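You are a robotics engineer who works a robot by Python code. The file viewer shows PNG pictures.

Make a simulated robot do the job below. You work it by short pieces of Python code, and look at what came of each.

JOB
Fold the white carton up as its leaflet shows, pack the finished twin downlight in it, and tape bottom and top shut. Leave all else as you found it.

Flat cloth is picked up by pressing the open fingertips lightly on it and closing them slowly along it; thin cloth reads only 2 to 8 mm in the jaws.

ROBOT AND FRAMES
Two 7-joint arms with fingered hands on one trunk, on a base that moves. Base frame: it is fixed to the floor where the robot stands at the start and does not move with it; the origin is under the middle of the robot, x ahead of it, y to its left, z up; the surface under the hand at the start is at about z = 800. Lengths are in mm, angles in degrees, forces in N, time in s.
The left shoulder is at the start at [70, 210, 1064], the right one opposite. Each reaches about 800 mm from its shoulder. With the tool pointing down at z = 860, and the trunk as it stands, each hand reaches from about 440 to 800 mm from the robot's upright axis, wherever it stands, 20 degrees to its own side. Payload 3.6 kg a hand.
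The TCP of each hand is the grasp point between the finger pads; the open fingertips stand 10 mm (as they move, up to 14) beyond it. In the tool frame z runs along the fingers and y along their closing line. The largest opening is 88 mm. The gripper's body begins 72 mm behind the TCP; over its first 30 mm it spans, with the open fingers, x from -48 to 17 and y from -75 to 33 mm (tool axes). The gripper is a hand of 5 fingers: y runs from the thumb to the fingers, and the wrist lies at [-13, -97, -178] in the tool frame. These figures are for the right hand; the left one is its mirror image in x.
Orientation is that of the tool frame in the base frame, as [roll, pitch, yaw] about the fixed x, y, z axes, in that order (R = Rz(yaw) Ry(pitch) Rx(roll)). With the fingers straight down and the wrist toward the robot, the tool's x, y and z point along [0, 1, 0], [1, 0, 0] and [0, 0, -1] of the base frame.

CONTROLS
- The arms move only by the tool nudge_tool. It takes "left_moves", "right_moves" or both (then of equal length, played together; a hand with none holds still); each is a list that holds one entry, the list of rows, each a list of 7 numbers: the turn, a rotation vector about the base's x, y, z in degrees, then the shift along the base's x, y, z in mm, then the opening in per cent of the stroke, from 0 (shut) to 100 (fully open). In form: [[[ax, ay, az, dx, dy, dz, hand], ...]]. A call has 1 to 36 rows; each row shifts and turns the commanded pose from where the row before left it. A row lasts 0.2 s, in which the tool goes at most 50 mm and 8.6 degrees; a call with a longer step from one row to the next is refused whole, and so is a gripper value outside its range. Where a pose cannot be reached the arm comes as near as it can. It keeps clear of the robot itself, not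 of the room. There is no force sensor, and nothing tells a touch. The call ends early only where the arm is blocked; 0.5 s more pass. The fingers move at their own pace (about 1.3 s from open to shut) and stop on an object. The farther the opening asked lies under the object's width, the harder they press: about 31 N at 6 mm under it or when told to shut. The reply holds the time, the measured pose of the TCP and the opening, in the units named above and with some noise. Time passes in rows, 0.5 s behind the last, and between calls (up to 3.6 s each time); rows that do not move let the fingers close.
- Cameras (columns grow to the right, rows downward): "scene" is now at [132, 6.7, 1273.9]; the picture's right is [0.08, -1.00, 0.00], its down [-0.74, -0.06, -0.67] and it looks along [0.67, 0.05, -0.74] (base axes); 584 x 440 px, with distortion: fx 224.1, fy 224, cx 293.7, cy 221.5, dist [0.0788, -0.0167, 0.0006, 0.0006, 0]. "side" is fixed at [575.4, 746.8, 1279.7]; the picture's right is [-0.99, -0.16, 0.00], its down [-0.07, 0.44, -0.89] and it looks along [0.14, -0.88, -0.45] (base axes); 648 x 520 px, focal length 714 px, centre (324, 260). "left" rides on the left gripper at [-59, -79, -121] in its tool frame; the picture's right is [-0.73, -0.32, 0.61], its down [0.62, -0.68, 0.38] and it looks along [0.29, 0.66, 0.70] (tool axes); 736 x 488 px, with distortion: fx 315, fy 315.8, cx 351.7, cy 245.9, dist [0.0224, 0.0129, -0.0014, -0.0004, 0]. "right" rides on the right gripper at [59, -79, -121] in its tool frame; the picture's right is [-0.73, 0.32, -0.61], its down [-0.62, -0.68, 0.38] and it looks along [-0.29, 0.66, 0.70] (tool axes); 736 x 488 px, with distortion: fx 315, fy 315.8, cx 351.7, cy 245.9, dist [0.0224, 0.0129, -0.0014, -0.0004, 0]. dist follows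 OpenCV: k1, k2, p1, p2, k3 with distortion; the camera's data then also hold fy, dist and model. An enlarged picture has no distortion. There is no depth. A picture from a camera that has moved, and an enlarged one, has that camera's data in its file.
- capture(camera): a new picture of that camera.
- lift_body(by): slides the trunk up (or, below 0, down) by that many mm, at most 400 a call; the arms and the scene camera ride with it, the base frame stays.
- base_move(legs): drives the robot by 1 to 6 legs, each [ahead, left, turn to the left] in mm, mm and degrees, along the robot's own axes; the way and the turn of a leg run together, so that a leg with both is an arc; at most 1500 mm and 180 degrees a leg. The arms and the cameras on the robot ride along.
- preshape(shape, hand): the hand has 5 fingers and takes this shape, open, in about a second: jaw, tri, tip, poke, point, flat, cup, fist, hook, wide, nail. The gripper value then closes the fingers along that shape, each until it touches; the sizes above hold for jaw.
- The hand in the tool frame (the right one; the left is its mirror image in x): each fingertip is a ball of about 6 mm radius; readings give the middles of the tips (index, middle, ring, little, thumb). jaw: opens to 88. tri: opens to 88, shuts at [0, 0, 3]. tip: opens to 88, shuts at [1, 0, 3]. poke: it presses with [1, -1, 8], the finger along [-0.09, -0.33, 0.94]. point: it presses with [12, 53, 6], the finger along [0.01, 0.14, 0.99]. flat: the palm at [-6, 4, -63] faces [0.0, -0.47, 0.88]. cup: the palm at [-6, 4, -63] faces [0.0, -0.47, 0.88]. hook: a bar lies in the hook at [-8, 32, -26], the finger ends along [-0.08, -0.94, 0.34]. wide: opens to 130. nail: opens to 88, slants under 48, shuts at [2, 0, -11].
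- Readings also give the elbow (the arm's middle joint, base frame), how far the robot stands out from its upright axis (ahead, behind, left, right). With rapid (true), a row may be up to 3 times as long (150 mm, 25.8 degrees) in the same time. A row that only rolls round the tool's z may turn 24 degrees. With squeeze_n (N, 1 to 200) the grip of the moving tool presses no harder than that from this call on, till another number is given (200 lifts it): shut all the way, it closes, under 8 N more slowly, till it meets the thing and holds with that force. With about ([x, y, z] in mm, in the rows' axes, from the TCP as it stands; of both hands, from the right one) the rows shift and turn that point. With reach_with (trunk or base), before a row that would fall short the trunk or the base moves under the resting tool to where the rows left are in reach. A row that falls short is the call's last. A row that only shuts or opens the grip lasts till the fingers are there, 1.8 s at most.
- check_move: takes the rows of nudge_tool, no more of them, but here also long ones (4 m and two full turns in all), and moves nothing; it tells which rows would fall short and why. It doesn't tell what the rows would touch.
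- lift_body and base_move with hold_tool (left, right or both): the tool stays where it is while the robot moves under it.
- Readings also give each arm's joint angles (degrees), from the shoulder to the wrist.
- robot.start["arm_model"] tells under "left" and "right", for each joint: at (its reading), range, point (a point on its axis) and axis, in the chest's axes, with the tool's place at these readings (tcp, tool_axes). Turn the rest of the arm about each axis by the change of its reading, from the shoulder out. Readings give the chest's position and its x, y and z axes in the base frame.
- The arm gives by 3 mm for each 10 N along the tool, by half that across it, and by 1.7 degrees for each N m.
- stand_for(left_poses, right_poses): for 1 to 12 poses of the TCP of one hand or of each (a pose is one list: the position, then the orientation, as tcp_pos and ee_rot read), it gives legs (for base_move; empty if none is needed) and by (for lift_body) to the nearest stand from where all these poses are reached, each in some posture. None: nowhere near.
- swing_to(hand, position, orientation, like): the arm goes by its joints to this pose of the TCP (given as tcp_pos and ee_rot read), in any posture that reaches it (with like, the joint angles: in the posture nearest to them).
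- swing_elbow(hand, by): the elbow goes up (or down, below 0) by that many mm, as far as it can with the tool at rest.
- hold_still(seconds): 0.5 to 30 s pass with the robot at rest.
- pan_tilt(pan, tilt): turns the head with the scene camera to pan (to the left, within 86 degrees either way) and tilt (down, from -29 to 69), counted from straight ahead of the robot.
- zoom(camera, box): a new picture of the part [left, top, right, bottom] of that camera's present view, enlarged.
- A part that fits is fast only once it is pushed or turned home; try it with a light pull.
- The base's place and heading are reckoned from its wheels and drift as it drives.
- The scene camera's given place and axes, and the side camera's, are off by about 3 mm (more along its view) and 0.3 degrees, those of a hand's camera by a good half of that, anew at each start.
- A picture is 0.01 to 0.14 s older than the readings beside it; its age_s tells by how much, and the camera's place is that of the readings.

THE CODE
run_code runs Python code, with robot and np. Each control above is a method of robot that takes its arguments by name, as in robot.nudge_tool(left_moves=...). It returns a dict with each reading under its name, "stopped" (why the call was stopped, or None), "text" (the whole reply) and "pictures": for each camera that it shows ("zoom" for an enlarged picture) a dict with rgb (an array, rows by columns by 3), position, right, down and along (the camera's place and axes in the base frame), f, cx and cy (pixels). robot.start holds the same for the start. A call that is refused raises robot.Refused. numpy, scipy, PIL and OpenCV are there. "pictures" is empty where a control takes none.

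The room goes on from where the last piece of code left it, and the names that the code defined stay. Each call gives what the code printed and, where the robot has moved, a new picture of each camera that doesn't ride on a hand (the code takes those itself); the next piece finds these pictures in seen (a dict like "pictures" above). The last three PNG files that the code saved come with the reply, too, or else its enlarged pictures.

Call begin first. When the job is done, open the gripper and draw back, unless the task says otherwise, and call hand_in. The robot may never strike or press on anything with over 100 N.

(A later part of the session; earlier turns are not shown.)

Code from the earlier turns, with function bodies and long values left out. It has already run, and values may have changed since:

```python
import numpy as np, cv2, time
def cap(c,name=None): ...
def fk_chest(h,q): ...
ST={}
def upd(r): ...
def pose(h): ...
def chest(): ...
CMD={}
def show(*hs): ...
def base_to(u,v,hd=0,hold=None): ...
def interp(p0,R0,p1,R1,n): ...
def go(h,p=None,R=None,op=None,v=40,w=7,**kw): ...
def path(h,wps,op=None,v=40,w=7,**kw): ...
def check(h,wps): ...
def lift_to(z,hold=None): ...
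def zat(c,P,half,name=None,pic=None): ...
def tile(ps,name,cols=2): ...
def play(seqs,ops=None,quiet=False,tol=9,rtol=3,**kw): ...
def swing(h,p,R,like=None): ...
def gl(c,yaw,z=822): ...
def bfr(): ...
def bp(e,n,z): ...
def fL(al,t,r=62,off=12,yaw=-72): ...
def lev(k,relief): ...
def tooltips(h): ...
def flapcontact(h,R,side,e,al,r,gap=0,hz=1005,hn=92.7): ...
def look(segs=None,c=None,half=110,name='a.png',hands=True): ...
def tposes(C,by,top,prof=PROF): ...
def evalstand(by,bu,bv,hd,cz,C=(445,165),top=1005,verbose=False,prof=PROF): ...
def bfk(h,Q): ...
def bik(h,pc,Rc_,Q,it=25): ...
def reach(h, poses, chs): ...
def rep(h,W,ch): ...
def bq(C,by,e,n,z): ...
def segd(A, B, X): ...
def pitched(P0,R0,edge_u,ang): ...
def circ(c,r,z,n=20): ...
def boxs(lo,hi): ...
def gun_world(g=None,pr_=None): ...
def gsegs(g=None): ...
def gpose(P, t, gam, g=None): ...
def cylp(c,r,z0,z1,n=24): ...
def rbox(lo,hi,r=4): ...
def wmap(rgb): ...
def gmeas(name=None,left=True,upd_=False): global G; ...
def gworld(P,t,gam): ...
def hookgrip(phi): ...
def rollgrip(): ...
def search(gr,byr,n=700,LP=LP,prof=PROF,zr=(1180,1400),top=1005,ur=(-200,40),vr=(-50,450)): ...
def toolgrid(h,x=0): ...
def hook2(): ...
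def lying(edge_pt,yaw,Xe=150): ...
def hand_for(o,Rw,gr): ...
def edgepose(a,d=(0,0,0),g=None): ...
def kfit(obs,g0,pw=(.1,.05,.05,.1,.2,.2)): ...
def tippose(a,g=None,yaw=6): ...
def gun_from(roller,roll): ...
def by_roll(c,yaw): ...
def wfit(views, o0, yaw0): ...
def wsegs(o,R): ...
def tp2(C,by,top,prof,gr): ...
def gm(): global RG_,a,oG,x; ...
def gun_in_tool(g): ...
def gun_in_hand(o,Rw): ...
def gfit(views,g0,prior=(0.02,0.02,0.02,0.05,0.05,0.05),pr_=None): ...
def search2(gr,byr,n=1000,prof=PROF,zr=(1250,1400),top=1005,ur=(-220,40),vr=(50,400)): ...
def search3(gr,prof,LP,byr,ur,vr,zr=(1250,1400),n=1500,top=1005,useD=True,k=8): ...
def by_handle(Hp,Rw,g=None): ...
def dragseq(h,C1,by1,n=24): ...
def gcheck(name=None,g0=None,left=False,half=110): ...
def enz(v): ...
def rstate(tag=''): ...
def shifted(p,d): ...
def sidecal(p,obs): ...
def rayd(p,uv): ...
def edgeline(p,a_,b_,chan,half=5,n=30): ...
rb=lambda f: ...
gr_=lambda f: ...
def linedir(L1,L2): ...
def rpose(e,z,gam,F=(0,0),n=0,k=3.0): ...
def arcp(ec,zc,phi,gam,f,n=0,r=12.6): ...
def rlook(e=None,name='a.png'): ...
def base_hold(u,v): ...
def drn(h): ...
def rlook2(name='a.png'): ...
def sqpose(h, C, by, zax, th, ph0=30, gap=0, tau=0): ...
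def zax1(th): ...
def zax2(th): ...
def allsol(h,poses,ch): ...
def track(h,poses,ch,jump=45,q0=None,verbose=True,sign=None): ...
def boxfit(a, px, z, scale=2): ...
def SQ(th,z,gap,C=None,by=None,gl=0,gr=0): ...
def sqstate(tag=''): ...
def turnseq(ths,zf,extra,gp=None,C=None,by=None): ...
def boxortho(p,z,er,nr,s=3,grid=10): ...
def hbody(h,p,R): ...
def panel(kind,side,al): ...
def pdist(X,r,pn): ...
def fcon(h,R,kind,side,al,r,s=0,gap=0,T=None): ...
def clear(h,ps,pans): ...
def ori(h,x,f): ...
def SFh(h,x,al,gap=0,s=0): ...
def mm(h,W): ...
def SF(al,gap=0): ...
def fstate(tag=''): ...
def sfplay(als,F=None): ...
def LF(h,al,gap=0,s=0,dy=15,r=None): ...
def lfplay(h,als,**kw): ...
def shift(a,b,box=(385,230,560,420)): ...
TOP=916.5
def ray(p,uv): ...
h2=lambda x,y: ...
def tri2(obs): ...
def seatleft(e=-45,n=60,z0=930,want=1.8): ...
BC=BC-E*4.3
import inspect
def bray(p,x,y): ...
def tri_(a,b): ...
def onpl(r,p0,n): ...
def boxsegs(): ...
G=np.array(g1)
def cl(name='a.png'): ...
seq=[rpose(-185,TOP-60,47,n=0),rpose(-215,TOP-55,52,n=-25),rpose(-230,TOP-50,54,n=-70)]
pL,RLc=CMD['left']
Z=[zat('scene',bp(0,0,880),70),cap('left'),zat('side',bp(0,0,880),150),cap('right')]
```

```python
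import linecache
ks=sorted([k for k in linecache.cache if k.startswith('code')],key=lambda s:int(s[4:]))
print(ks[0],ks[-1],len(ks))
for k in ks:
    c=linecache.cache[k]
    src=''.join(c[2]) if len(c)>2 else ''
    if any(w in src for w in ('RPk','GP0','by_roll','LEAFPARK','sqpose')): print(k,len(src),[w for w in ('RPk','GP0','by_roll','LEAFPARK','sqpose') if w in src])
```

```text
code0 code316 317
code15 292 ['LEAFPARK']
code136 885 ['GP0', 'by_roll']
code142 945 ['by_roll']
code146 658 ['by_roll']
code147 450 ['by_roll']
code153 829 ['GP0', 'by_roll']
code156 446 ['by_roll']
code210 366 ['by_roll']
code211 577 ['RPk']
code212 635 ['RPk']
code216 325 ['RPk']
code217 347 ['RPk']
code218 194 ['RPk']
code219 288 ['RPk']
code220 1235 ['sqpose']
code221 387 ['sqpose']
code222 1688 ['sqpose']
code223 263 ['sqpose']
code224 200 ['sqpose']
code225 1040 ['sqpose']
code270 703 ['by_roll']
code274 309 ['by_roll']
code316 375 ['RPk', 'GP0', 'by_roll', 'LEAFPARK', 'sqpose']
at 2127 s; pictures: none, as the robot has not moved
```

```python
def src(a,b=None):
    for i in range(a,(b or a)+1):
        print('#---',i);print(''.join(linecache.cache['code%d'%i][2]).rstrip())
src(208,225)
```

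```text
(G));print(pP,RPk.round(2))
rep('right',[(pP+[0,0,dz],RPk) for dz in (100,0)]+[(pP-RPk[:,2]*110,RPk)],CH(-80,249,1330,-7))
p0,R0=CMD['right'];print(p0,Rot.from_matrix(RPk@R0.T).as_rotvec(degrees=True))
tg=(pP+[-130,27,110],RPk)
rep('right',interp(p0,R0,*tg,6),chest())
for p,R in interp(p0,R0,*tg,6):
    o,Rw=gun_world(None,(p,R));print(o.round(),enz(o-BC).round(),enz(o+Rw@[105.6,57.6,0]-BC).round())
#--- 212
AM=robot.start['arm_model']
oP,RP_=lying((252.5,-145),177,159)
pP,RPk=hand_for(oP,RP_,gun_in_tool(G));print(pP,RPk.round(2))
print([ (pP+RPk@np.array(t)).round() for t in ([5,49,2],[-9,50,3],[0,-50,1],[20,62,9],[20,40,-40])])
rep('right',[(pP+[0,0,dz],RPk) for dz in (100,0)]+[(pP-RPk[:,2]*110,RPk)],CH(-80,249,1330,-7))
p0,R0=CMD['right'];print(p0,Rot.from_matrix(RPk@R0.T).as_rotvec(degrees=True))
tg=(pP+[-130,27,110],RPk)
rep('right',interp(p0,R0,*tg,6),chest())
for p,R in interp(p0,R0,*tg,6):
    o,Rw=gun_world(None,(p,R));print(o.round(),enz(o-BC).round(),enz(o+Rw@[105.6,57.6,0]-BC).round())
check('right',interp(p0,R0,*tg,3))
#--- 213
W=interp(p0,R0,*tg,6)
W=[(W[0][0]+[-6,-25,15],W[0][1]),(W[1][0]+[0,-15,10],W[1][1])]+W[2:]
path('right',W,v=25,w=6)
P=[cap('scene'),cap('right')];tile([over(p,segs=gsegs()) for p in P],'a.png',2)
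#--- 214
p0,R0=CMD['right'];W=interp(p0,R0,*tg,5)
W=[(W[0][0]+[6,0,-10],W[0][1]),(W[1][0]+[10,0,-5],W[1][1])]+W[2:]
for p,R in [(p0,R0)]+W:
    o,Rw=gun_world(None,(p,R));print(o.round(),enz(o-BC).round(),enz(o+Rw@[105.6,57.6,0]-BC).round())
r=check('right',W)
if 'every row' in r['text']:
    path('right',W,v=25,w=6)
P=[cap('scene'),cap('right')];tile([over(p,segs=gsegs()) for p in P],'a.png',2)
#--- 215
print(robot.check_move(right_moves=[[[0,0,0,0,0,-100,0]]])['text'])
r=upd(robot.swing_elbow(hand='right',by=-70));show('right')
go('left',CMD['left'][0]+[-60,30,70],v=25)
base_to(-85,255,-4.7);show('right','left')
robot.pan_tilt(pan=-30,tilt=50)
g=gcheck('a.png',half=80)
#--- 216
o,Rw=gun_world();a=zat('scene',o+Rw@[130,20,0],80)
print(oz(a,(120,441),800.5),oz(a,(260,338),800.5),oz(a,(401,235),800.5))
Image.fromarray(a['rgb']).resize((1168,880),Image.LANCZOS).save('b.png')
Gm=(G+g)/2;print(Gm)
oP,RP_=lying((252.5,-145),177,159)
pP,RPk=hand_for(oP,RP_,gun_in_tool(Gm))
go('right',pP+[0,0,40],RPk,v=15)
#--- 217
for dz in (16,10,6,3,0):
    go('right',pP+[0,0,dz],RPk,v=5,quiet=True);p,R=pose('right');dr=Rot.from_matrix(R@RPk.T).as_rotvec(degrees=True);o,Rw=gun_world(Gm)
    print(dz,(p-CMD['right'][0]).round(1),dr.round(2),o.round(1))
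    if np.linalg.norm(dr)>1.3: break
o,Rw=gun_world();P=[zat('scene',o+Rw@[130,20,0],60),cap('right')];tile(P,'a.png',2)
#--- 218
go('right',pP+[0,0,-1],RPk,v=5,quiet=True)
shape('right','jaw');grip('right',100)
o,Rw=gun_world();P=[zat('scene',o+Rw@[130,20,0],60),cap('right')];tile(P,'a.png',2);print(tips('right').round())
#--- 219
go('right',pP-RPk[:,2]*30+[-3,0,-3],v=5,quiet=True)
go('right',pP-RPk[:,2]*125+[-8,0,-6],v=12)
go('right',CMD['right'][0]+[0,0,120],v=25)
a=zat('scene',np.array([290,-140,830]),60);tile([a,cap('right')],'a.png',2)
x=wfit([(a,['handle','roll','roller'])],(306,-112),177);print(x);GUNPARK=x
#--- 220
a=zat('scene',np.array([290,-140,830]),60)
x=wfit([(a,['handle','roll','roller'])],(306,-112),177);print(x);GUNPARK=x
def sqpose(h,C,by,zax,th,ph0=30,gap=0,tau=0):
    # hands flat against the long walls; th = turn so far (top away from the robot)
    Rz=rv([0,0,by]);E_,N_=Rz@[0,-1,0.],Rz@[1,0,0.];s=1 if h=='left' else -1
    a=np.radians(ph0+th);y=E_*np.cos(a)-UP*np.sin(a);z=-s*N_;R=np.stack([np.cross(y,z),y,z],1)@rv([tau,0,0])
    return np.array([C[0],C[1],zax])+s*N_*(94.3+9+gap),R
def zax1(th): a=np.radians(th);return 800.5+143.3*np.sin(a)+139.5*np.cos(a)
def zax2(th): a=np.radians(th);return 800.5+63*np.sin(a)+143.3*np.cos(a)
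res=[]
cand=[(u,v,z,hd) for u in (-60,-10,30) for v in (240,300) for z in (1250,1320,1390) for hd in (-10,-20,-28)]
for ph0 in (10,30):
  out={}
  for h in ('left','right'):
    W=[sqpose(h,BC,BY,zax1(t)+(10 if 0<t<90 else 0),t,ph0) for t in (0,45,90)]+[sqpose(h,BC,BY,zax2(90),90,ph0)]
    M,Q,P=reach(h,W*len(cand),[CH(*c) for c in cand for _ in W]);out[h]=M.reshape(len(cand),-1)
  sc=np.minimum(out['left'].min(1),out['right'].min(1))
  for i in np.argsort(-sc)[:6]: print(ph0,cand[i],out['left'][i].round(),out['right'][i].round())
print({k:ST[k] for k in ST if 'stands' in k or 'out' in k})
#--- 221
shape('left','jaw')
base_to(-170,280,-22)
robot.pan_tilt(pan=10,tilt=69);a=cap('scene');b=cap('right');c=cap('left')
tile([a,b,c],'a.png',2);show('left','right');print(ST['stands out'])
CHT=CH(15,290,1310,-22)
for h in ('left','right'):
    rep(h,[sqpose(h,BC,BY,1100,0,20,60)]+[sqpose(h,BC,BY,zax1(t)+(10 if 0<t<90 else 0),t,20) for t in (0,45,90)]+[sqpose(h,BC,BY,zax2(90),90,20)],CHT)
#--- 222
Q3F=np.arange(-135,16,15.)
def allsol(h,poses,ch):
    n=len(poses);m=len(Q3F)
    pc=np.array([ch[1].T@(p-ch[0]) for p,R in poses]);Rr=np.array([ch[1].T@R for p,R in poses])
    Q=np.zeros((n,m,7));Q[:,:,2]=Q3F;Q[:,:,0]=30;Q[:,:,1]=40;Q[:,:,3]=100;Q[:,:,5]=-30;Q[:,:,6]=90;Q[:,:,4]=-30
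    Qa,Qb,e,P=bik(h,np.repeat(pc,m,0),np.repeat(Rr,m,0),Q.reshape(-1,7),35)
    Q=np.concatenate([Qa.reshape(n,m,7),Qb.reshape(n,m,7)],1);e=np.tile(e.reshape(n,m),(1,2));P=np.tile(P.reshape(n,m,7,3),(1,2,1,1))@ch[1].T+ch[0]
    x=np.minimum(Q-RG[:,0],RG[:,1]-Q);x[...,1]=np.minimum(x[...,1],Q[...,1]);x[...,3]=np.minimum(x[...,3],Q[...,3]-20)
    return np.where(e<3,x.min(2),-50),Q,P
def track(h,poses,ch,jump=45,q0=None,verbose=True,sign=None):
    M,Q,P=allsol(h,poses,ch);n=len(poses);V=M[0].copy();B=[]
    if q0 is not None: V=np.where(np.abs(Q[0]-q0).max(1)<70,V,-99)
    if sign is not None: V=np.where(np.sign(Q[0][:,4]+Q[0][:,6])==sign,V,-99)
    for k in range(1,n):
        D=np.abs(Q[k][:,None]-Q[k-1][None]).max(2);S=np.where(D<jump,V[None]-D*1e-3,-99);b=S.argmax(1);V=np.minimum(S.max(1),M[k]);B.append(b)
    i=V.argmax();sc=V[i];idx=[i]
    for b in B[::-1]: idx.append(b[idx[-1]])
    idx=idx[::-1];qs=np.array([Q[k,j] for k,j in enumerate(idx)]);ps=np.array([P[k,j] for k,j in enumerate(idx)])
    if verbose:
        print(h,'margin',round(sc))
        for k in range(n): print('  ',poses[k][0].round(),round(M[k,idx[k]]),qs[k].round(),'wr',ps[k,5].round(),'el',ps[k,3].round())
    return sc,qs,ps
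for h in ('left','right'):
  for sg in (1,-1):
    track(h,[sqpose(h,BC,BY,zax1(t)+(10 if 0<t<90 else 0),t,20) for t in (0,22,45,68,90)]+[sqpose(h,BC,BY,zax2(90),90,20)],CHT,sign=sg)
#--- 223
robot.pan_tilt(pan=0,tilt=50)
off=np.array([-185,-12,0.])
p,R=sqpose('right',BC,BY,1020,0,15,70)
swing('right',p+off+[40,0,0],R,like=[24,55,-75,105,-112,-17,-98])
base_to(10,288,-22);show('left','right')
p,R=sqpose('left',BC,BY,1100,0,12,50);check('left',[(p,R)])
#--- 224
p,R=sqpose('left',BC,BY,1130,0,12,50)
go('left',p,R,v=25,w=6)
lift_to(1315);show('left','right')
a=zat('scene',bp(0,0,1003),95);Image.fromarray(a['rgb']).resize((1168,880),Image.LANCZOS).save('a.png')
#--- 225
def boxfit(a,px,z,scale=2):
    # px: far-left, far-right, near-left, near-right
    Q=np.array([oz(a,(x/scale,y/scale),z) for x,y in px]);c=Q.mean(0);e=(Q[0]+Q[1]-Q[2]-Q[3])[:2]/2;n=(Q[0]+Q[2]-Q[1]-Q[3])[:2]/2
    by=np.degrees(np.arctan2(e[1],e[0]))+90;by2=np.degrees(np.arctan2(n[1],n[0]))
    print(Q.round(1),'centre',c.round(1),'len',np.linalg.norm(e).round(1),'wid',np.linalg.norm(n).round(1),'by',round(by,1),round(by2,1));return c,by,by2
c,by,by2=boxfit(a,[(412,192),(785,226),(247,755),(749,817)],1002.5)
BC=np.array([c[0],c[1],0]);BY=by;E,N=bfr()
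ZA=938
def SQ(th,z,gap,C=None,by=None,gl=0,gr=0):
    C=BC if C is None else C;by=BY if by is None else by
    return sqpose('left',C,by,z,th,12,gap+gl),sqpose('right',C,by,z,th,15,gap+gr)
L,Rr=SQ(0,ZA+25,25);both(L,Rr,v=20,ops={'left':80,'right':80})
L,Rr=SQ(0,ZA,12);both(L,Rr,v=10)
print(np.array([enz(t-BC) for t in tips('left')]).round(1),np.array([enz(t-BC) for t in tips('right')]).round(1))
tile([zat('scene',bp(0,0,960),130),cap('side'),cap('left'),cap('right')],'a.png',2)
at 2127 s; pictures: none, as the robot has not moved
```

```python
go('left',CMD['left'][0]+[-60,40,70],v=25,quiet=True)
lift_to(1335);show('left','right')
oP,RP_=lying((252.5,-145),177,159)
pP,RPk=hand_for(oP,RP_,gun_in_tool(G));print(pP,RPk.round(2))
print([ (pP+RPk@np.array(t)).round() for t in ([5,49,2],[-9,50,3],[0,-50,1],[20,62,9],[20,40,-40])])
off=np.array([chest()[0][0]+85,chest()[0][1]-255,0]);print(off)
tg=(pP+off+[0,0,120],RPk)
p0,R0=CMD['right'];W=interp(p0,R0,*tg,6)
for p,R in [(p0,R0)]+W:
    o,Rw=gun_world(None,(p,R));print(p.round(),o.round(),enz(o-BC).round(),enz(o+Rw@[105.6,57.6,0]-BC).round())
r=check('right',W)
track('right',[(p0,R0)]+W+[(pP+off,RPk),(pP+off-RPk[:,2]*125,RPk)],chest(),sign=-1);
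```

```text
left: p=[ 333.85  380.05 1056.7 ] z=[  5. -13. -99.] y=[ 35. -93.  14.] op=0.2 elb=[  90.  696. 1251.] q=[ 66.  50. -77.  96. -85.  44. 150.] dp=[0. 0. 0.] dr=[0. 0. 0.]
right: p=[ 106.05  303.88 1101.2 ] z=[77. -7. 63.] y=[ 45.  77. -45.] op=0.2 elb=[ -81.  -41. 1060.] q=[ 19.  27. -97. 120. -88. -68. -45.] dp=[0. 0. 0.] dr=[0. 0. 0.]
  chest [-210.81  294.9  1335.6 ] t 2130.1
[208.47 -90.69 811.67] [[ 0.93  0.28  0.26]
 [-0.15 -0.36  0.92]
 [ 0.35 -0.89 -0.29]]
[array([ 227., -107.,  769.]), array([ 215., -105.,  763.]), array([195., -72., 856.]), array([ 246., -108.,  761.]), array([ 228., -145.,  795.])]
[-125.81   39.9     0.  ]
[ 106.  304. 1101.] [204. 234. 915.] [-232.  -71.  915.] [-284.  -71. 1024.]
[ 102.  245. 1073.] [214. 141. 912.] [-180. -148.  912.] [-247. -132. 1011.]
[  98.  186. 1045.] [228.  59. 917.] [-130. -214.  917.] [-213. -187. 1000.]
[  94.  127. 1016.] [244. -10. 926.] [ -84. -268.  926.] [-181. -236.  990.]
[ 90.  67. 988.] [259. -67. 937.] [ -44. -311.  937.] [-152. -281.  979.]
[ 87.   8. 960.] [ 273. -110.  946.] [ -11. -343.  946.] [-128. -321.  966.]
[ 83. -51. 932.] [ 284. -142.  949.] [  13. -366.  949.] [-107. -358.  949.]
right right hand would fall short: row 6 (row 6: joint 3, 5 at its end (1 is at the shoulder); short by 62.0 mm and 17.0 degrees; another posture of the arm reaches the last pose; with reach_with the robot looks for a place from which the rows are in reach)
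right fingertips at the last pose, as now bent (base frame): [[31.0, -112.0, 952.0], [19.0, -106.0, 950.0], [7.0, -100.0, 951.0], [-3.0, -96.0, 949.0], [63.0, -105.0, 936.0]]
right margin -9
   [ 106.  304. 1101.] -9 [ -45.   -9.  -30.  120.  -49.   23. -118.] wr [ -80.  250. 1040.] el [-350.  158. 1106.]
   [ 102.  245. 1073.] -2 [-45.  -2. -15. 125. -76.  32. -90.] wr [ -73.  152. 1030.] el [-355.  113. 1099.]
   [  98.  186. 1045.] 4 [-43.   4.   0. 126. -85.  46. -83.] wr [ -61.   61. 1029.] el [-347.   74. 1091.]
   [  94.  127. 1016.] 5 [-37.   5.  15. 123. -91.  64. -84.] wr [ -47.  -18. 1036.] el [-326.   60. 1077.]
   [ 90.  67. 988.] 22 [-38.  25.  15. 118. -87.  59. -90.] wr [ -31.  -85. 1047.] el [-316.  -47. 1101.]
   [ 87.   8. 960.] 24 [-38.  40.  15. 112. -87.  57. -98.] wr [ -15. -138. 1058.] el [-295. -114. 1137.]
   [ 83. -51. 932.] 24 [ -37.   48.   15.  106.  -91.   57. -106.] wr [  -1. -178. 1066.] el [-276. -147. 1162.]
   [ 83. -51. 812.] 40 [ -20.   50.  -15.   81.  -77.   41. -127.] wr [  -1. -178.  946.] el [-221. -148. 1137.]
   [  51. -166.  849.] 25 [ -22.   63.  -15.   68.  -50.   50. -147.] wr [ -33. -293.  983.] el [-211. -187. 1190.]
at 2130 s; pictures: scene, side
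```

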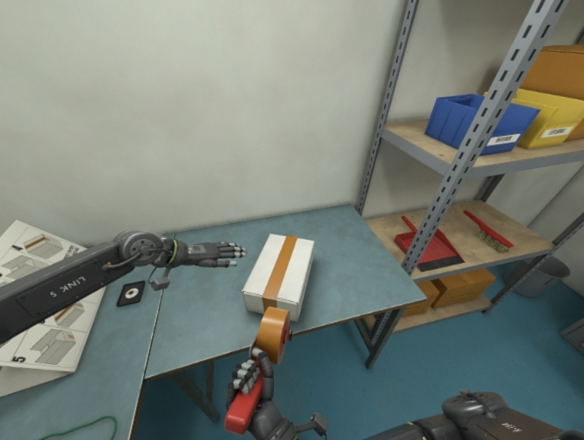

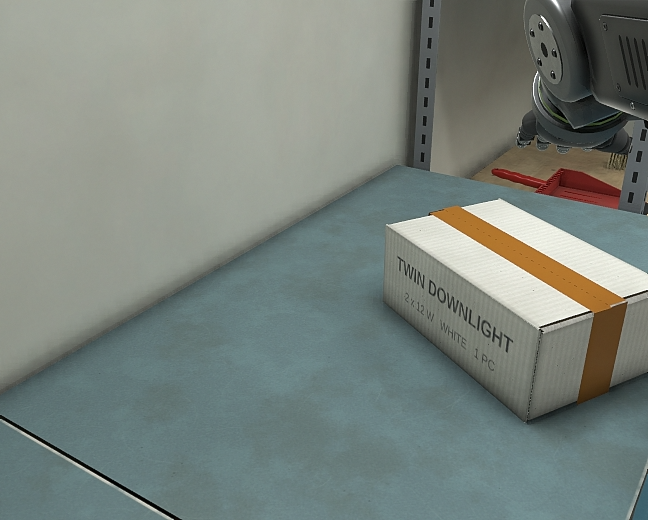

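```python
W=[(p+np.array(d,float),R) for (p,R),d in zip(W,[(-5,0,15),(-5,0,15),(0,0,10),(0,0,5),(0,0,0),(0,0,0)])]
r=check('right',W[:4])
if 'every row' in r['text']:
    path('right',W[:4],v=20,w=5)
    r=upd(robot.swing_elbow(hand='right',by=-90));print(r['stopped']);show('right')
    r=check('right',W[4:]+[(pP+off,RPk),(pP+off-RPk[:,2]*125,RPk)])
```

```text
right every row is in reach
right fingertips at the last pose, as now bent (base frame): [[76.0, -4.0, 992.0], [67.0, 5.0, 993.0], [57.0, 14.0, 994.0], [48.0, 21.0, 993.0], [112.0, -1.0, 986.0]]
right: p=[ 89.21  68.38 994.8 ] z=[50. 85. 19.] y=[ 21.   9. -97.] op=0.2 elb=[-146. -225. 1285.] q=[  46.   84. -110.  121. -134.  -21.  -13.] dp=[-1.25  0.95  1.62] dr=[-0.03  0.35  0.46]
  chest [-211.05  292.27 1333.8 ] t 2134.1
None
right: p=[ 88.82  68.75 995.  ] z=[50. 85. 19.] y=[ 21.   9. -97.] op=0.2 elb=[-173. -222. 1266.] q=[  -4.   83.  -57.  120. -151.  -18.    2.] dp=[-1.64  1.32  1.82] dr=[-0.16  0.32  0.35]
  chest [-211.93  291.77 1333.5 ] t 2135.8
right right hand would fall short: row 2 (row 2: joint 3, 5 at its end (1 is at the shoulder); short by 59.0 mm and 16.0 degrees; another posture of the arm reaches the last pose; with reach_with the robot looks for a place from which the rows are in reach)
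right fingertips at the last pose, as now bent (base frame): [[-46.0, -205.0, 870.0], [-57.0, -198.0, 868.0], [-68.0, -192.0, 868.0], [-79.0, -189.0, 866.0], [-13.0, -198.0, 853.0]]
at 2136 s; pictures: scene, side
```

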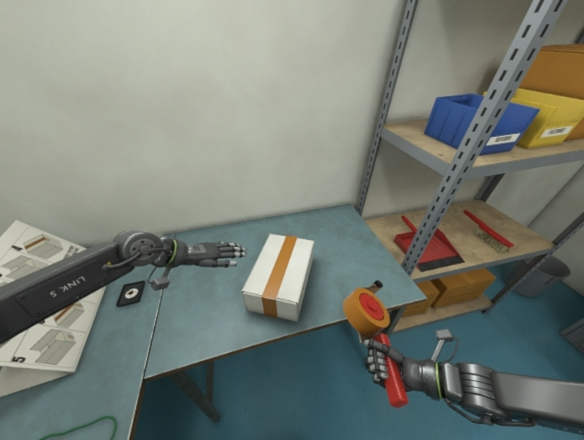

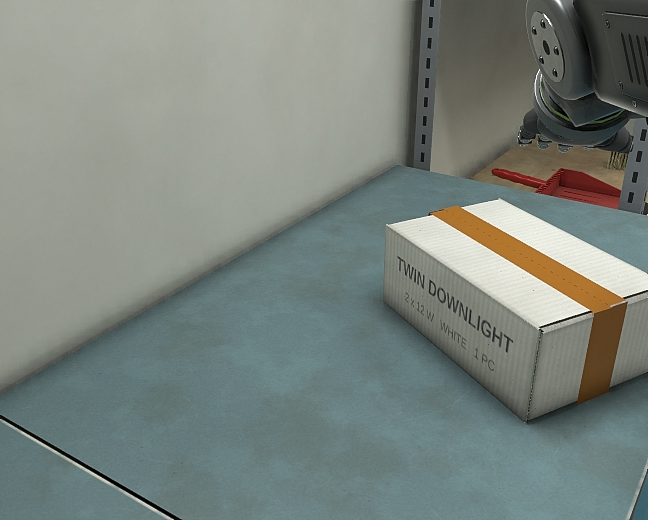

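```python
r=upd(robot.swing_elbow(hand='right',by=-130));print(r['stopped']);show('right')
r=check('right',W[4:]+[(pP+off,RPk),(pP+off-RPk[:,2]*125,RPk)])
```

```text
None
right: p=[ 88.95  68.7  995.3 ] z=[50. 84. 19.] y=[ 21.   9. -97.] op=0.2 elb=[-183. -220. 1266.] q=[ -16.   81.  -43.  120. -160.  -16.    9.] dp=[-1.5   1.27  2.12] dr=[0.   0.21 0.27]
  chest [-212.02  291.73 1333.5 ] t 2136.7
right right hand would fall short: row 2 (row 2: joint 3, 5 at its end (1 is at the shoulder); short by 59.0 mm and 16.0 degrees; another posture of the arm reaches the last pose; with reach_with the robot looks for a place from which the rows are in reach)
right fingertips at the last pose, as now bent (base frame): [[-46.0, -205.0, 870.0], [-57.0, -198.0, 868.0], [-69.0, -192.0, 868.0], [-79.0, -189.0, 866.0], [-13.0, -198.0, 853.0]]
at 2137 s; pictures: scene, side
```

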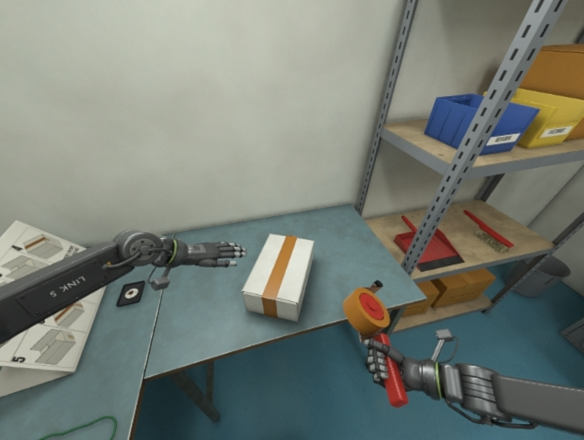

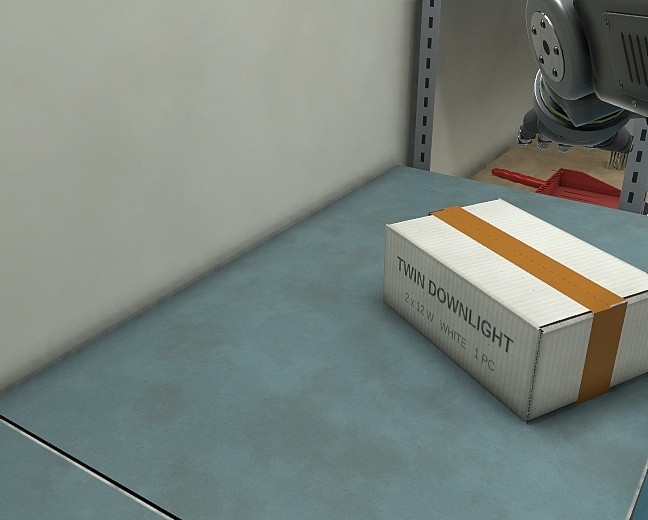

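```python
def sweep(h,q1,n=8,gun=False):
    q0=np.array(ST[h+'_joint angles'],float);cp,cR=chest()
    for f in np.linspace(0,1,n+1):
        q=q0+(np.array(q1)-q0)*f;t,Rr,pts,axs=fk_chest(h,q);p=cR@t+cp;R=cR@Rr;pts=np.array(pts)@cR.T+cp
        s=[p.round(),'wr',pts[5].round(),'el',pts[3].round()]
        if gun:
            o,Rw=gun_world(None,(p,R));s+=['roller',o.round(),'roll',(o+Rw@[105.6,57.6,0]).round(),'hend',(o+Rw@[294,28,0]).round()]
        print(*s)
sc,qs,ps=track('right',[W[5],(pP+off,RPk),(pP+off-RPk[:,2]*125,RPk)],chest(),sign=-1)
sweep('right',qs[0],gun=True)
```

```text
right margin 25
   [ 83. -51. 932.] 37 [ -24.   87.  -30.  107.  -40.   19. -132.] wr [  -1. -178. 1066.] el [-175. -229. 1296.]
   [ 83. -51. 812.] 41 [ -15.   59.  -30.   82.  -63.   33. -131.] wr [  -1. -178.  946.] el [-200. -176. 1161.]
   [  51. -166.  849.] 25 [ -23.   64.  -15.   69.  -50.   50. -147.] wr [ -33. -293.  983.] el [-213. -192. 1191.]
[ 88.  67. 995.] wr [ -32.  -85. 1054.] el [-184. -223. 1263.] roller [257. -66. 944.] roll [175.  11. 986.] hend [-13.  42. 995.]
[102.  39. 979.] wr [ -28.  -97. 1054.] el [-183. -224. 1267.] roller [ 265. -110.  953.] roll [186. -23. 981.] hend [  0.  19. 978.]
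[110.  12. 961.] wr [ -25. -108. 1054.] el [-182. -225. 1272.] roller [ 268. -143.  956.] roll [192. -51. 972.] hend [  7.  -5. 963.]
[110. -12. 944.] wr [ -21. -120. 1055.] el [-181. -226. 1276.] roller [ 269. -165.  954.] roll [193. -72. 960.] hend [  8. -28. 951.]
[105. -30. 930.] wr [ -17. -132. 1056.] el [-180. -227. 1280.] roller [ 270. -176.  948.] roll [191. -86. 948.] hend [  4. -50. 943.]
[ 97. -43. 921.] wr [ -13. -143. 1058.] el [-179. -227. 1284.] roller [ 272. -178.  940.] roll [187. -93. 938.] hend [ -2. -67. 939.]
[ 89. -49. 917.] wr [  -9. -155. 1060.] el [-178. -228. 1288.] roller [ 274. -171.  934.] roll [183. -92. 933.] hend [ -7. -81. 940.]
[ 84. -52. 921.] wr [  -5. -166. 1063.] el [-177. -229. 1292.] roller [ 278. -158.  935.] roll [181. -87. 936.] hend [-10. -91. 943.]
[ 83. -51. 932.] wr [  -1. -178. 1066.] el [-175. -229. 1296.] roller [ 284. -142.  949.] roll [182. -79. 949.] hend [ -8. -98. 949.]
at 2137 s; pictures: none, as the robot has not moved
```

```python
swing('right',*W[5],like=qs[0])
r=check('right',[(pP+off,RPk),(pP+off-RPk[:,2]*125,RPk)])
base_to(-85,255,-4.3);show('right','left')
robot.pan_tilt(pan=-30,tilt=50)
g=gcheck('a.png',half=80)
```

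```text
Traceback (most recent call last):
  File "code327", line 1, in <module>
    swing('right',*W[5],like=qs[0])
    ~~~~~^^^^^^^^^^^^^^^^^^^^^^^^^^
  File "code25", line 26, in swing
    r=upd(robot.swing_to(hand=h,position=[float(x) for x in T2B(p)],orientation=[float(x) for x in Rot.from_matrix(RT@R).as_euler('xyz',degrees=True)],**kw))
          ~~~~~~~~~~~~~~^^^^^^^^^^^^^^^^^^^^^^^^^^^^^^^^^^^^^^^^^^^^^^^^^^^^^^^^^^^^^^^^^^^^^^^^^^^^^^^^^^^^^^^^^^^^^^^^^^^^^^^^^^^^^^^^^^^^^^^^^^^^^^^^^^^^
Refused: it found no way there; nothing moved
at 2137 s; pictures: scene, side
```

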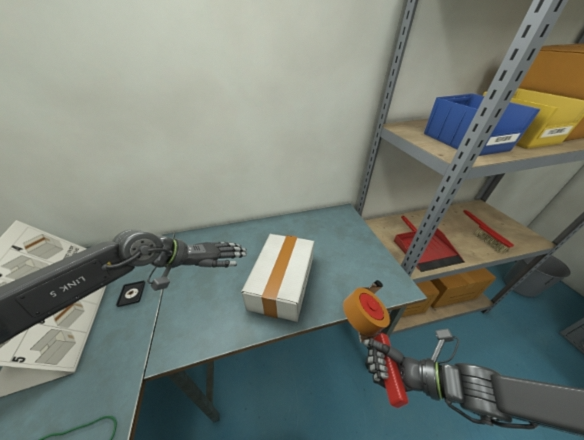

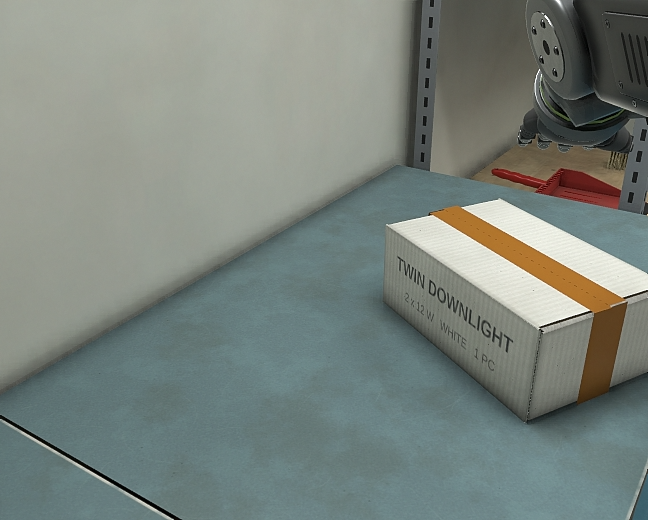

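```python
def jpath(h,q1,n=12):
    q0=np.array(ST[h+'_joint angles'],float);cp,cR=chest();out=[]
    for f in np.linspace(0,1,n+1)[1:]:
        q=q0+(np.array(q1)-q0)*f;t,Rr,pts,axs=fk_chest(h,q);out.append((cR@t+cp,cR@Rr))
    return out
for q1 in (qs[0],[-30,70,-10,107,-70,36,-115],[-38,48,15,106,-91,57,-106]):
    J=jpath('right',q1);print(q1);r=check('right',J+[W[5],(pP+off,RPk)])
```

```text
[ -24.2    87.16  -30.    107.1   -39.98   18.92 -131.74]
right every row is in reach
right fingertips at the last pose, as now bent (base frame): [[31.0, -113.0, 833.0], [20.0, -106.0, 831.0], [7.0, -100.0, 831.0], [-3.0, -97.0, 829.0], [63.0, -106.0, 816.0]]
[-30, 70, -10, 107, -70, 36, -115]
right every row is in reach
right fingertips at the last pose, as now bent (base frame): [[31.0, -113.0, 834.0], [20.0, -106.0, 831.0], [7.0, -100.0, 831.0], [-3.0, -97.0, 830.0], [63.0, -106.0, 817.0]]
[-38, 48, 15, 106, -91, 57, -106]
right every row is in reach
right fingertips at the last pose, as now bent (base frame): [[30.0, -113.0, 833.0], [19.0, -106.0, 831.0], [7.0, -100.0, 831.0], [-3.0, -97.0, 829.0], [63.0, -106.0, 816.0]]
at 2137 s; pictures: scene, side
```

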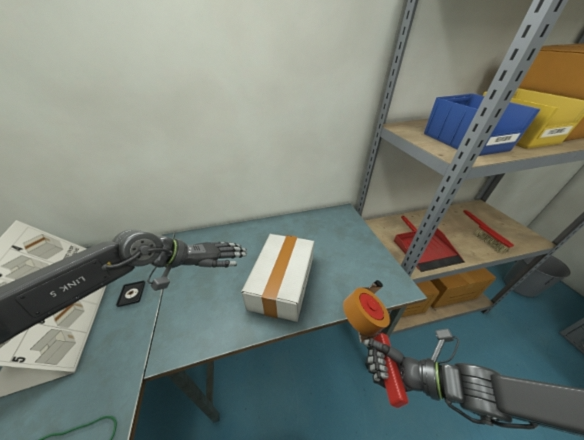

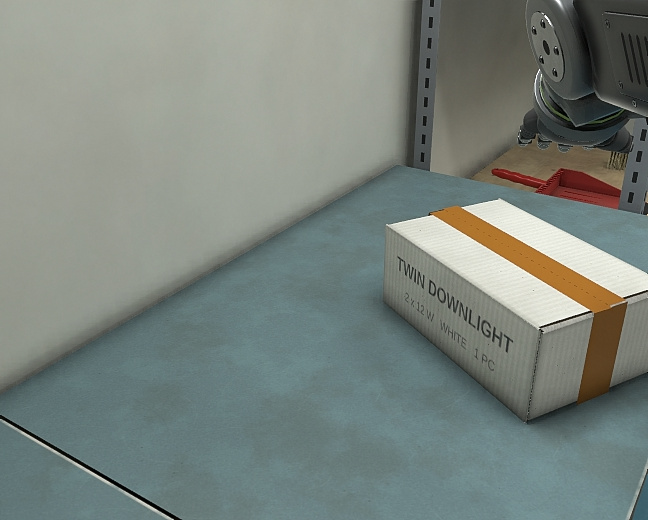

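```python
J=jpath('right',qs[0])
path('right',J+[W[5]],v=10,w=2.5)
r=check('right',[(pP+off,RPk),(pP+off-RPk[:,2]*125,RPk)])
robot.pan_tilt(pan=-30,tilt=50)
g=gcheck('a.png',half=80)
```

```text
STOP/NOTE: None [] {'right hand out of reach, approached as far as the arm can': 'row 25 (row 25: joint 3, 5 at its end (1 is at the shoulder); short by 5.0 mm and 2.0 degrees)'}
right: p=[ 89.09 -46.25 914.4 ] z=[ 38.  87. -32.] y=[ 21. -42. -88.] op=0.2 elb=[-140. -227. 1309.] q=[  78.   84. -141.  109. -159.   -6.   -4.] dp=[  6.42   4.55 -17.27] dr=[-1.51  0.44 -8.43]
  chest [-211.27  291.29 1339.4 ] t 2142.7
Traceback (most recent call last):
  File "code329", line 2, in <module>
    path('right',J+[W[5]],v=10,w=2.5)
    ~~~~^^^^^^^^^^^^^^^^^^^^^^^^^^^^^
  File "code8", line 37, in path
    return play({h:mkseq(h,wps,v,w)},None if op is None else {h:op},**kw)
  File "code25", line 17, in play
    sync(*seqs);raise RuntimeError('stopped or off course')
                ^^^^^^^^^^^^^^^^^^^^^^^^^^^^^^^^^^^^^^^^^^^
RuntimeError: stopped or off course
at 2143 s; pictures: scene, side
```

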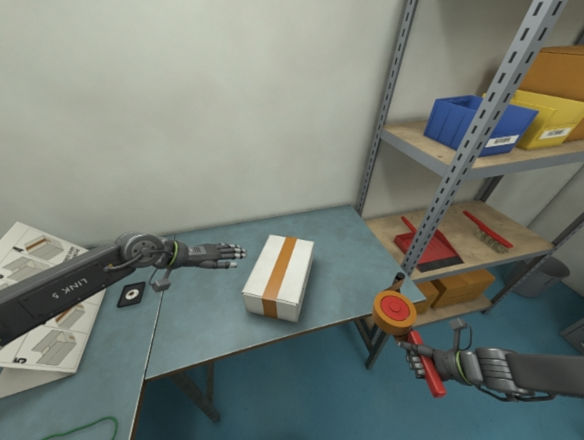

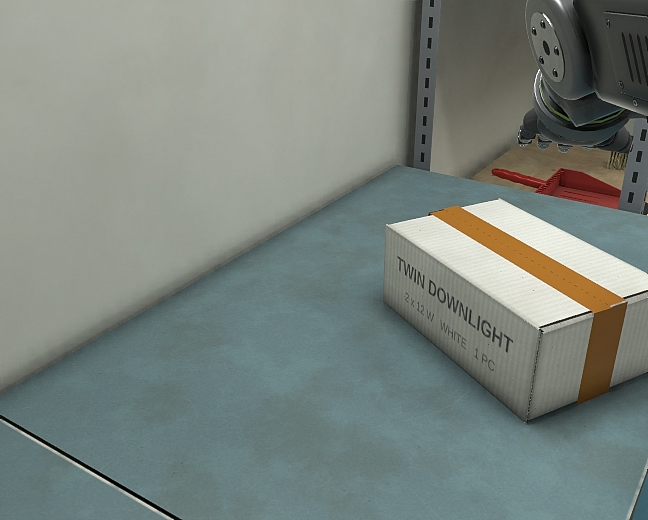

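```python
lift_to(1400)
base_to(-270,310,-4.3)
off=np.array([chest()[0][0]+85,chest()[0][1]-255,0]);print(off,chest()[0])
T1=(pP+off+[0,0,110],RPk)
sc,qs,ps=track('right',[T1,(pP+off+[0,0,60],RPk)],chest(),sign=-1)
sweep('right',qs[0],gun=True)
```

```text
base [-269.87  310.68    0.  ] -4.600000000000001 None
[-179.16   51.99    0.  ] [-264.16  306.99 1401.9 ]
right margin 39
   [ 29. -39. 922.] 45 [ -18.   68.  -30.   91.  -59.   28. -127.] wr [ -55. -166. 1056.] el [-253. -185. 1271.]
   [ 29. -39. 872.] 39 [ -14.   57.  -30.   79.  -63.   34. -133.] wr [ -55. -166. 1006.] el [-252. -156. 1222.]
[ 34. -31. 977.] wr [ -67. -140. 1115.] el [-193. -214. 1368.] roller [ 219. -150.  996.] roll [127. -73. 994.] hend [-63. -64. 996.]
[ 53. -37. 965.] wr [ -50. -136. 1109.] el [-184. -212. 1358.] roller [ 240. -150. 1001.] roll [147. -75. 990.] hend [-44. -70. 984.]
[ 65. -38. 952.] wr [ -36. -131. 1102.] el [-179. -209. 1344.] roller [ 255. -144.  996.] roll [160. -72. 979.] hend [-31. -73. 973.]
[ 71. -35. 939.] wr [ -26. -125. 1093.] el [-179. -206. 1329.] roller [ 264. -135.  982.] roll [167. -66. 965.] hend [-24. -72. 962.]
[ 70. -31. 926.] wr [ -20. -122. 1084.] el [-184. -202. 1313.] roller [ 267. -125.  964.] roll [167. -59. 950.] hend [-23. -69. 953.]
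[ 63. -26. 917.] wr [ -19. -123. 1075.] el [-194. -198. 1297.] roller [ 263. -116.  946.] roll [162. -52. 937.] hend [-28. -67. 945.]
[ 53. -23. 912.] wr [ -24. -130. 1066.] el [-209. -193. 1284.] roller [ 255. -112.  933.] roll [153. -49. 929.] hend [-37. -68. 940.]
[ 41. -26. 914.] wr [ -36. -144. 1060.] el [-229. -189. 1275.] roller [ 244. -115.  929.] roll [141. -52. 929.] hend [-48. -73. 938.]
[ 29. -39. 922.] wr [ -55. -166. 1056.] el [-253. -185. 1271.] roller [ 231. -130.  939.] roll [128. -67. 939.] hend [-62. -86. 939.]
at 2146 s; pictures: scene, side
```

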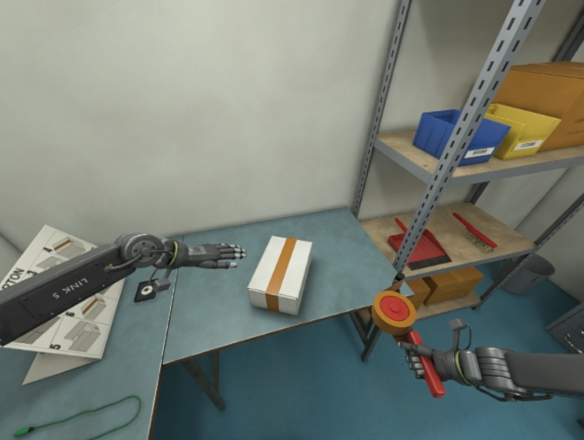

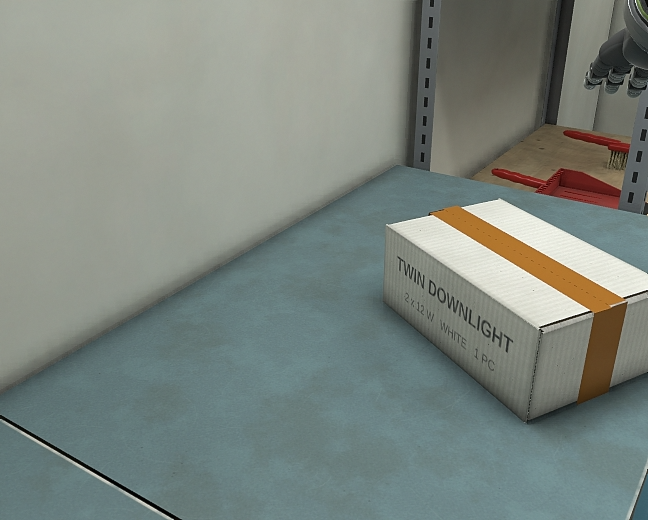

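```python
ok=False
for tgt,lk in ((T1,qs[0]),(T1,qs[0]),((T1[0]+[20,-30,0],RPk),qs[0])):
    try:
        swing('right',*tgt,like=lk);ok=True;break
    except robot.Refused as ex: print('refused',ex)
robot.pan_tilt(pan=-30,tilt=50)
if ok: g=gcheck('a.png',half=80)
```

```text
refused it found no way there; nothing moved
refused it found no way there; nothing moved
refused it found no way there; nothing moved
at 2147 s; pictures: scene, side
```

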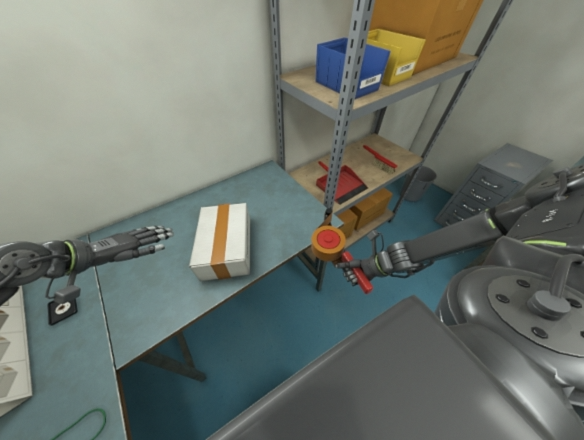

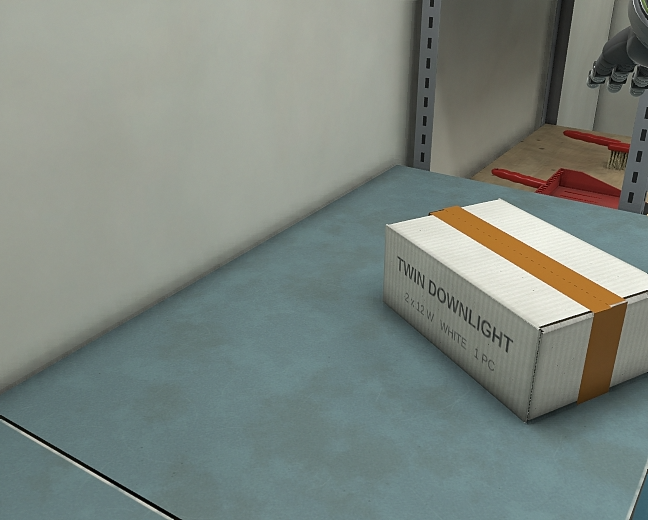

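```python
q0=np.array(ST['right_joint angles'],float);print(q0)
qa=q0.copy();qa[5]=28;qa[2]+=4;qa[0]-=4;qa[4]+=4;qa[6]-=4
sweep('right',qa,4,gun=True)
J=jpath('right',qa,5);r=check('right',J)
```

```text
[  78.9   83.7 -142.3  108.5 -154.4   -6.1   -8.2]
[ 34. -31. 977.] wr [ -67. -140. 1115.] el [-193. -214. 1368.] roller [ 219. -150.  996.] roll [127. -73. 994.] hend [-63. -64. 996.]
[ 29. -53. 958.] wr [ -67. -140. 1114.] el [-193. -214. 1368.] roller [ 211. -177.  982.] roll [122. -96. 976.] hend [-68. -79. 986.]
[ 21. -77. 942.] wr [ -67. -139. 1114.] el [-193. -214. 1367.] roller [ 200. -205.  971.] roll [ 114. -122.  959.] hend [-74. -95. 979.]
[  11. -102.  930.] wr [ -67. -139. 1113.] el [-193. -214. 1367.] roller [ 187. -232.  962.] roll [ 103. -148.  947.] hend [ -82. -112.  975.]
[  -2. -127.  921.] wr [ -68. -138. 1113.] el [-193. -214. 1366.] roller [ 172. -259.  957.] roll [  89. -174.  937.] hend [ -92. -128.  974.]
right every row is in reach
right fingertips at the last pose, as now bent (base frame): [[-73.0, -125.0, 959.0], [-82.0, -116.0, 958.0], [-91.0, -107.0, 959.0], [-100.0, -101.0, 960.0], [-50.0, -136.0, 931.0]]
at 2147 s; pictures: scene, side
```

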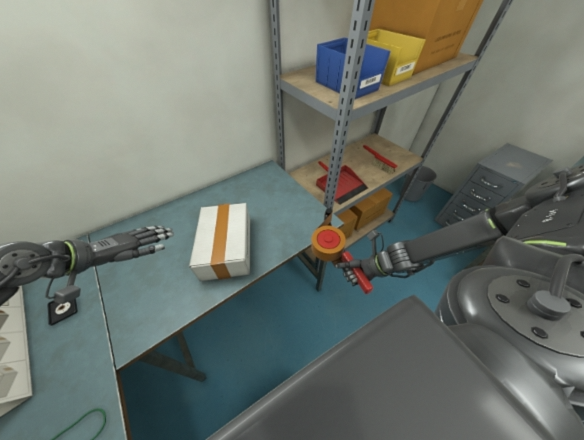

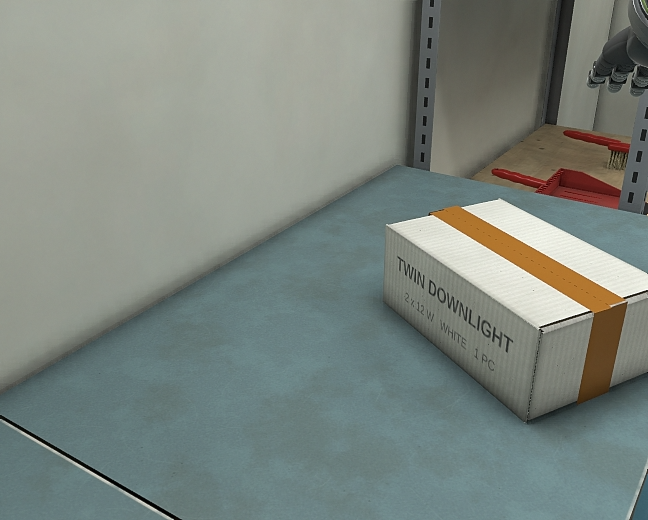

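```python
play({'right':J})
sweep('right',qs[0],6,gun=True)
J=jpath('right',qs[0],14);r=check('right',J+[T1,(pP+off,RPk),(pP+off-RPk[:,2]*125,RPk)])
```

```text
right: p=[  -7.39 -123.59  922.2 ] z=[ 34.  52. -78.] y=[ -8. -81. -58.] op=0.2 elb=[-206. -212. 1364.] q=[  70.   85. -133.  110. -151.   29.  -13.] dp=[-5.07  3.57  1.03] dr=[ 0.01 -0.04  0.01]
  chest [-267.73  307.14 1399.3 ] t 2149.6
[  -9. -123.  922.] wr [ -75. -135. 1114.] el [-205. -214. 1364.] roller [ 165. -255.  959.] roll [  82. -170.  939.] hend [ -99. -124.  975.]
[  -2. -103.  912.] wr [ -54. -131. 1106.] el [-194. -212. 1350.] roller [ 188. -216.  931.] roll [  95. -140.  920.] hend [ -87. -116.  970.]
[  4. -74. 904.] wr [ -37. -126. 1096.] el [-190. -208. 1332.] roller [ 204. -170.  905.] roll [ 105. -103.  905.] hend [ -77. -101.  962.]
[ 10. -45. 901.] wr [ -28. -124. 1084.] el [-194. -203. 1311.] roller [ 216. -127.  891.] roll [112. -67. 899.] hend [-70. -85. 954.]
[ 16. -24. 903.] wr [ -27. -127. 1072.] el [-207. -197. 1292.] roller [225. -98. 892.] roll [119. -42. 903.] hend [-64. -72. 947.]
[ 23. -19. 910.] wr [ -36. -141. 1061.] el [-228. -191. 1277.] roller [230. -97. 909.] roll [125. -40. 917.] hend [-62. -71. 941.]
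[ 27. -39. 920.] wr [ -57. -166. 1054.] el [-256. -185. 1268.] roller [ 228. -130.  938.] roll [126. -67. 937.] hend [-64. -86. 937.]
right every row is in reach
right fingertips at the last pose, as now bent (base frame): [[-90.0, -168.0, 868.0], [-101.0, -161.0, 865.0], [-114.0, -156.0, 865.0], [-123.0, -152.0, 863.0], [-58.0, -161.0, 851.0]]
at 2150 s; pictures: scene, side
```

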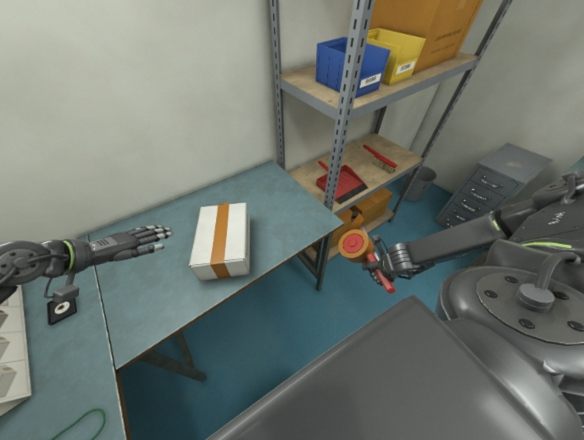

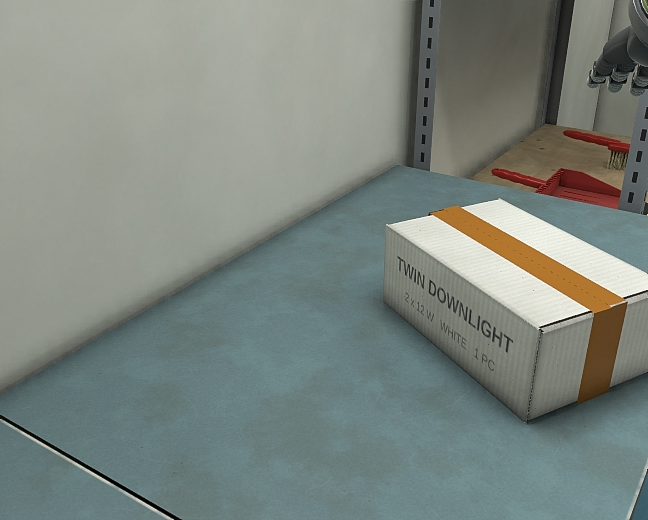

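```python
play({'right':J+[T1]})
r=check('right',[(pP+off,RPk),(pP+off-RPk[:,2]*125,RPk)])
g=gcheck('a.png',half=70)
```

```text
right: p=[ 26.19 -35.59 921.9 ] z=[ 26.  92. -29.] y=[ 28. -36. -89.] op=0.2 elb=[-205. -201. 1305.] q=[  18.   77.  -78.   93.  -20.   18. -155.] dp=[-3.12  3.11  0.23] dr=[ 0.21 -0.04  0.02]
  chest [-267.59  307.31 1399.4 ] t 2153.1
right every row is in reach
right fingertips at the last pose, as now bent (base frame): [[-90.0, -168.0, 868.0], [-101.0, -161.0, 865.0], [-113.0, -156.0, 864.0], [-123.0, -152.0, 863.0], [-58.0, -161.0, 851.0]]
g [ 10.06  20.67  -3.48 -11.01  -4.2  -58.79] [[5.0, -6.0, -44.0], [-8.0, -8.0, -46.0], [-20.0, -11.0, -48.0], [-30.0, -13.0, -51.0], [21.0, 9.0, -14.0]]
at 2153 s; pictures: scene, side, a.png
```

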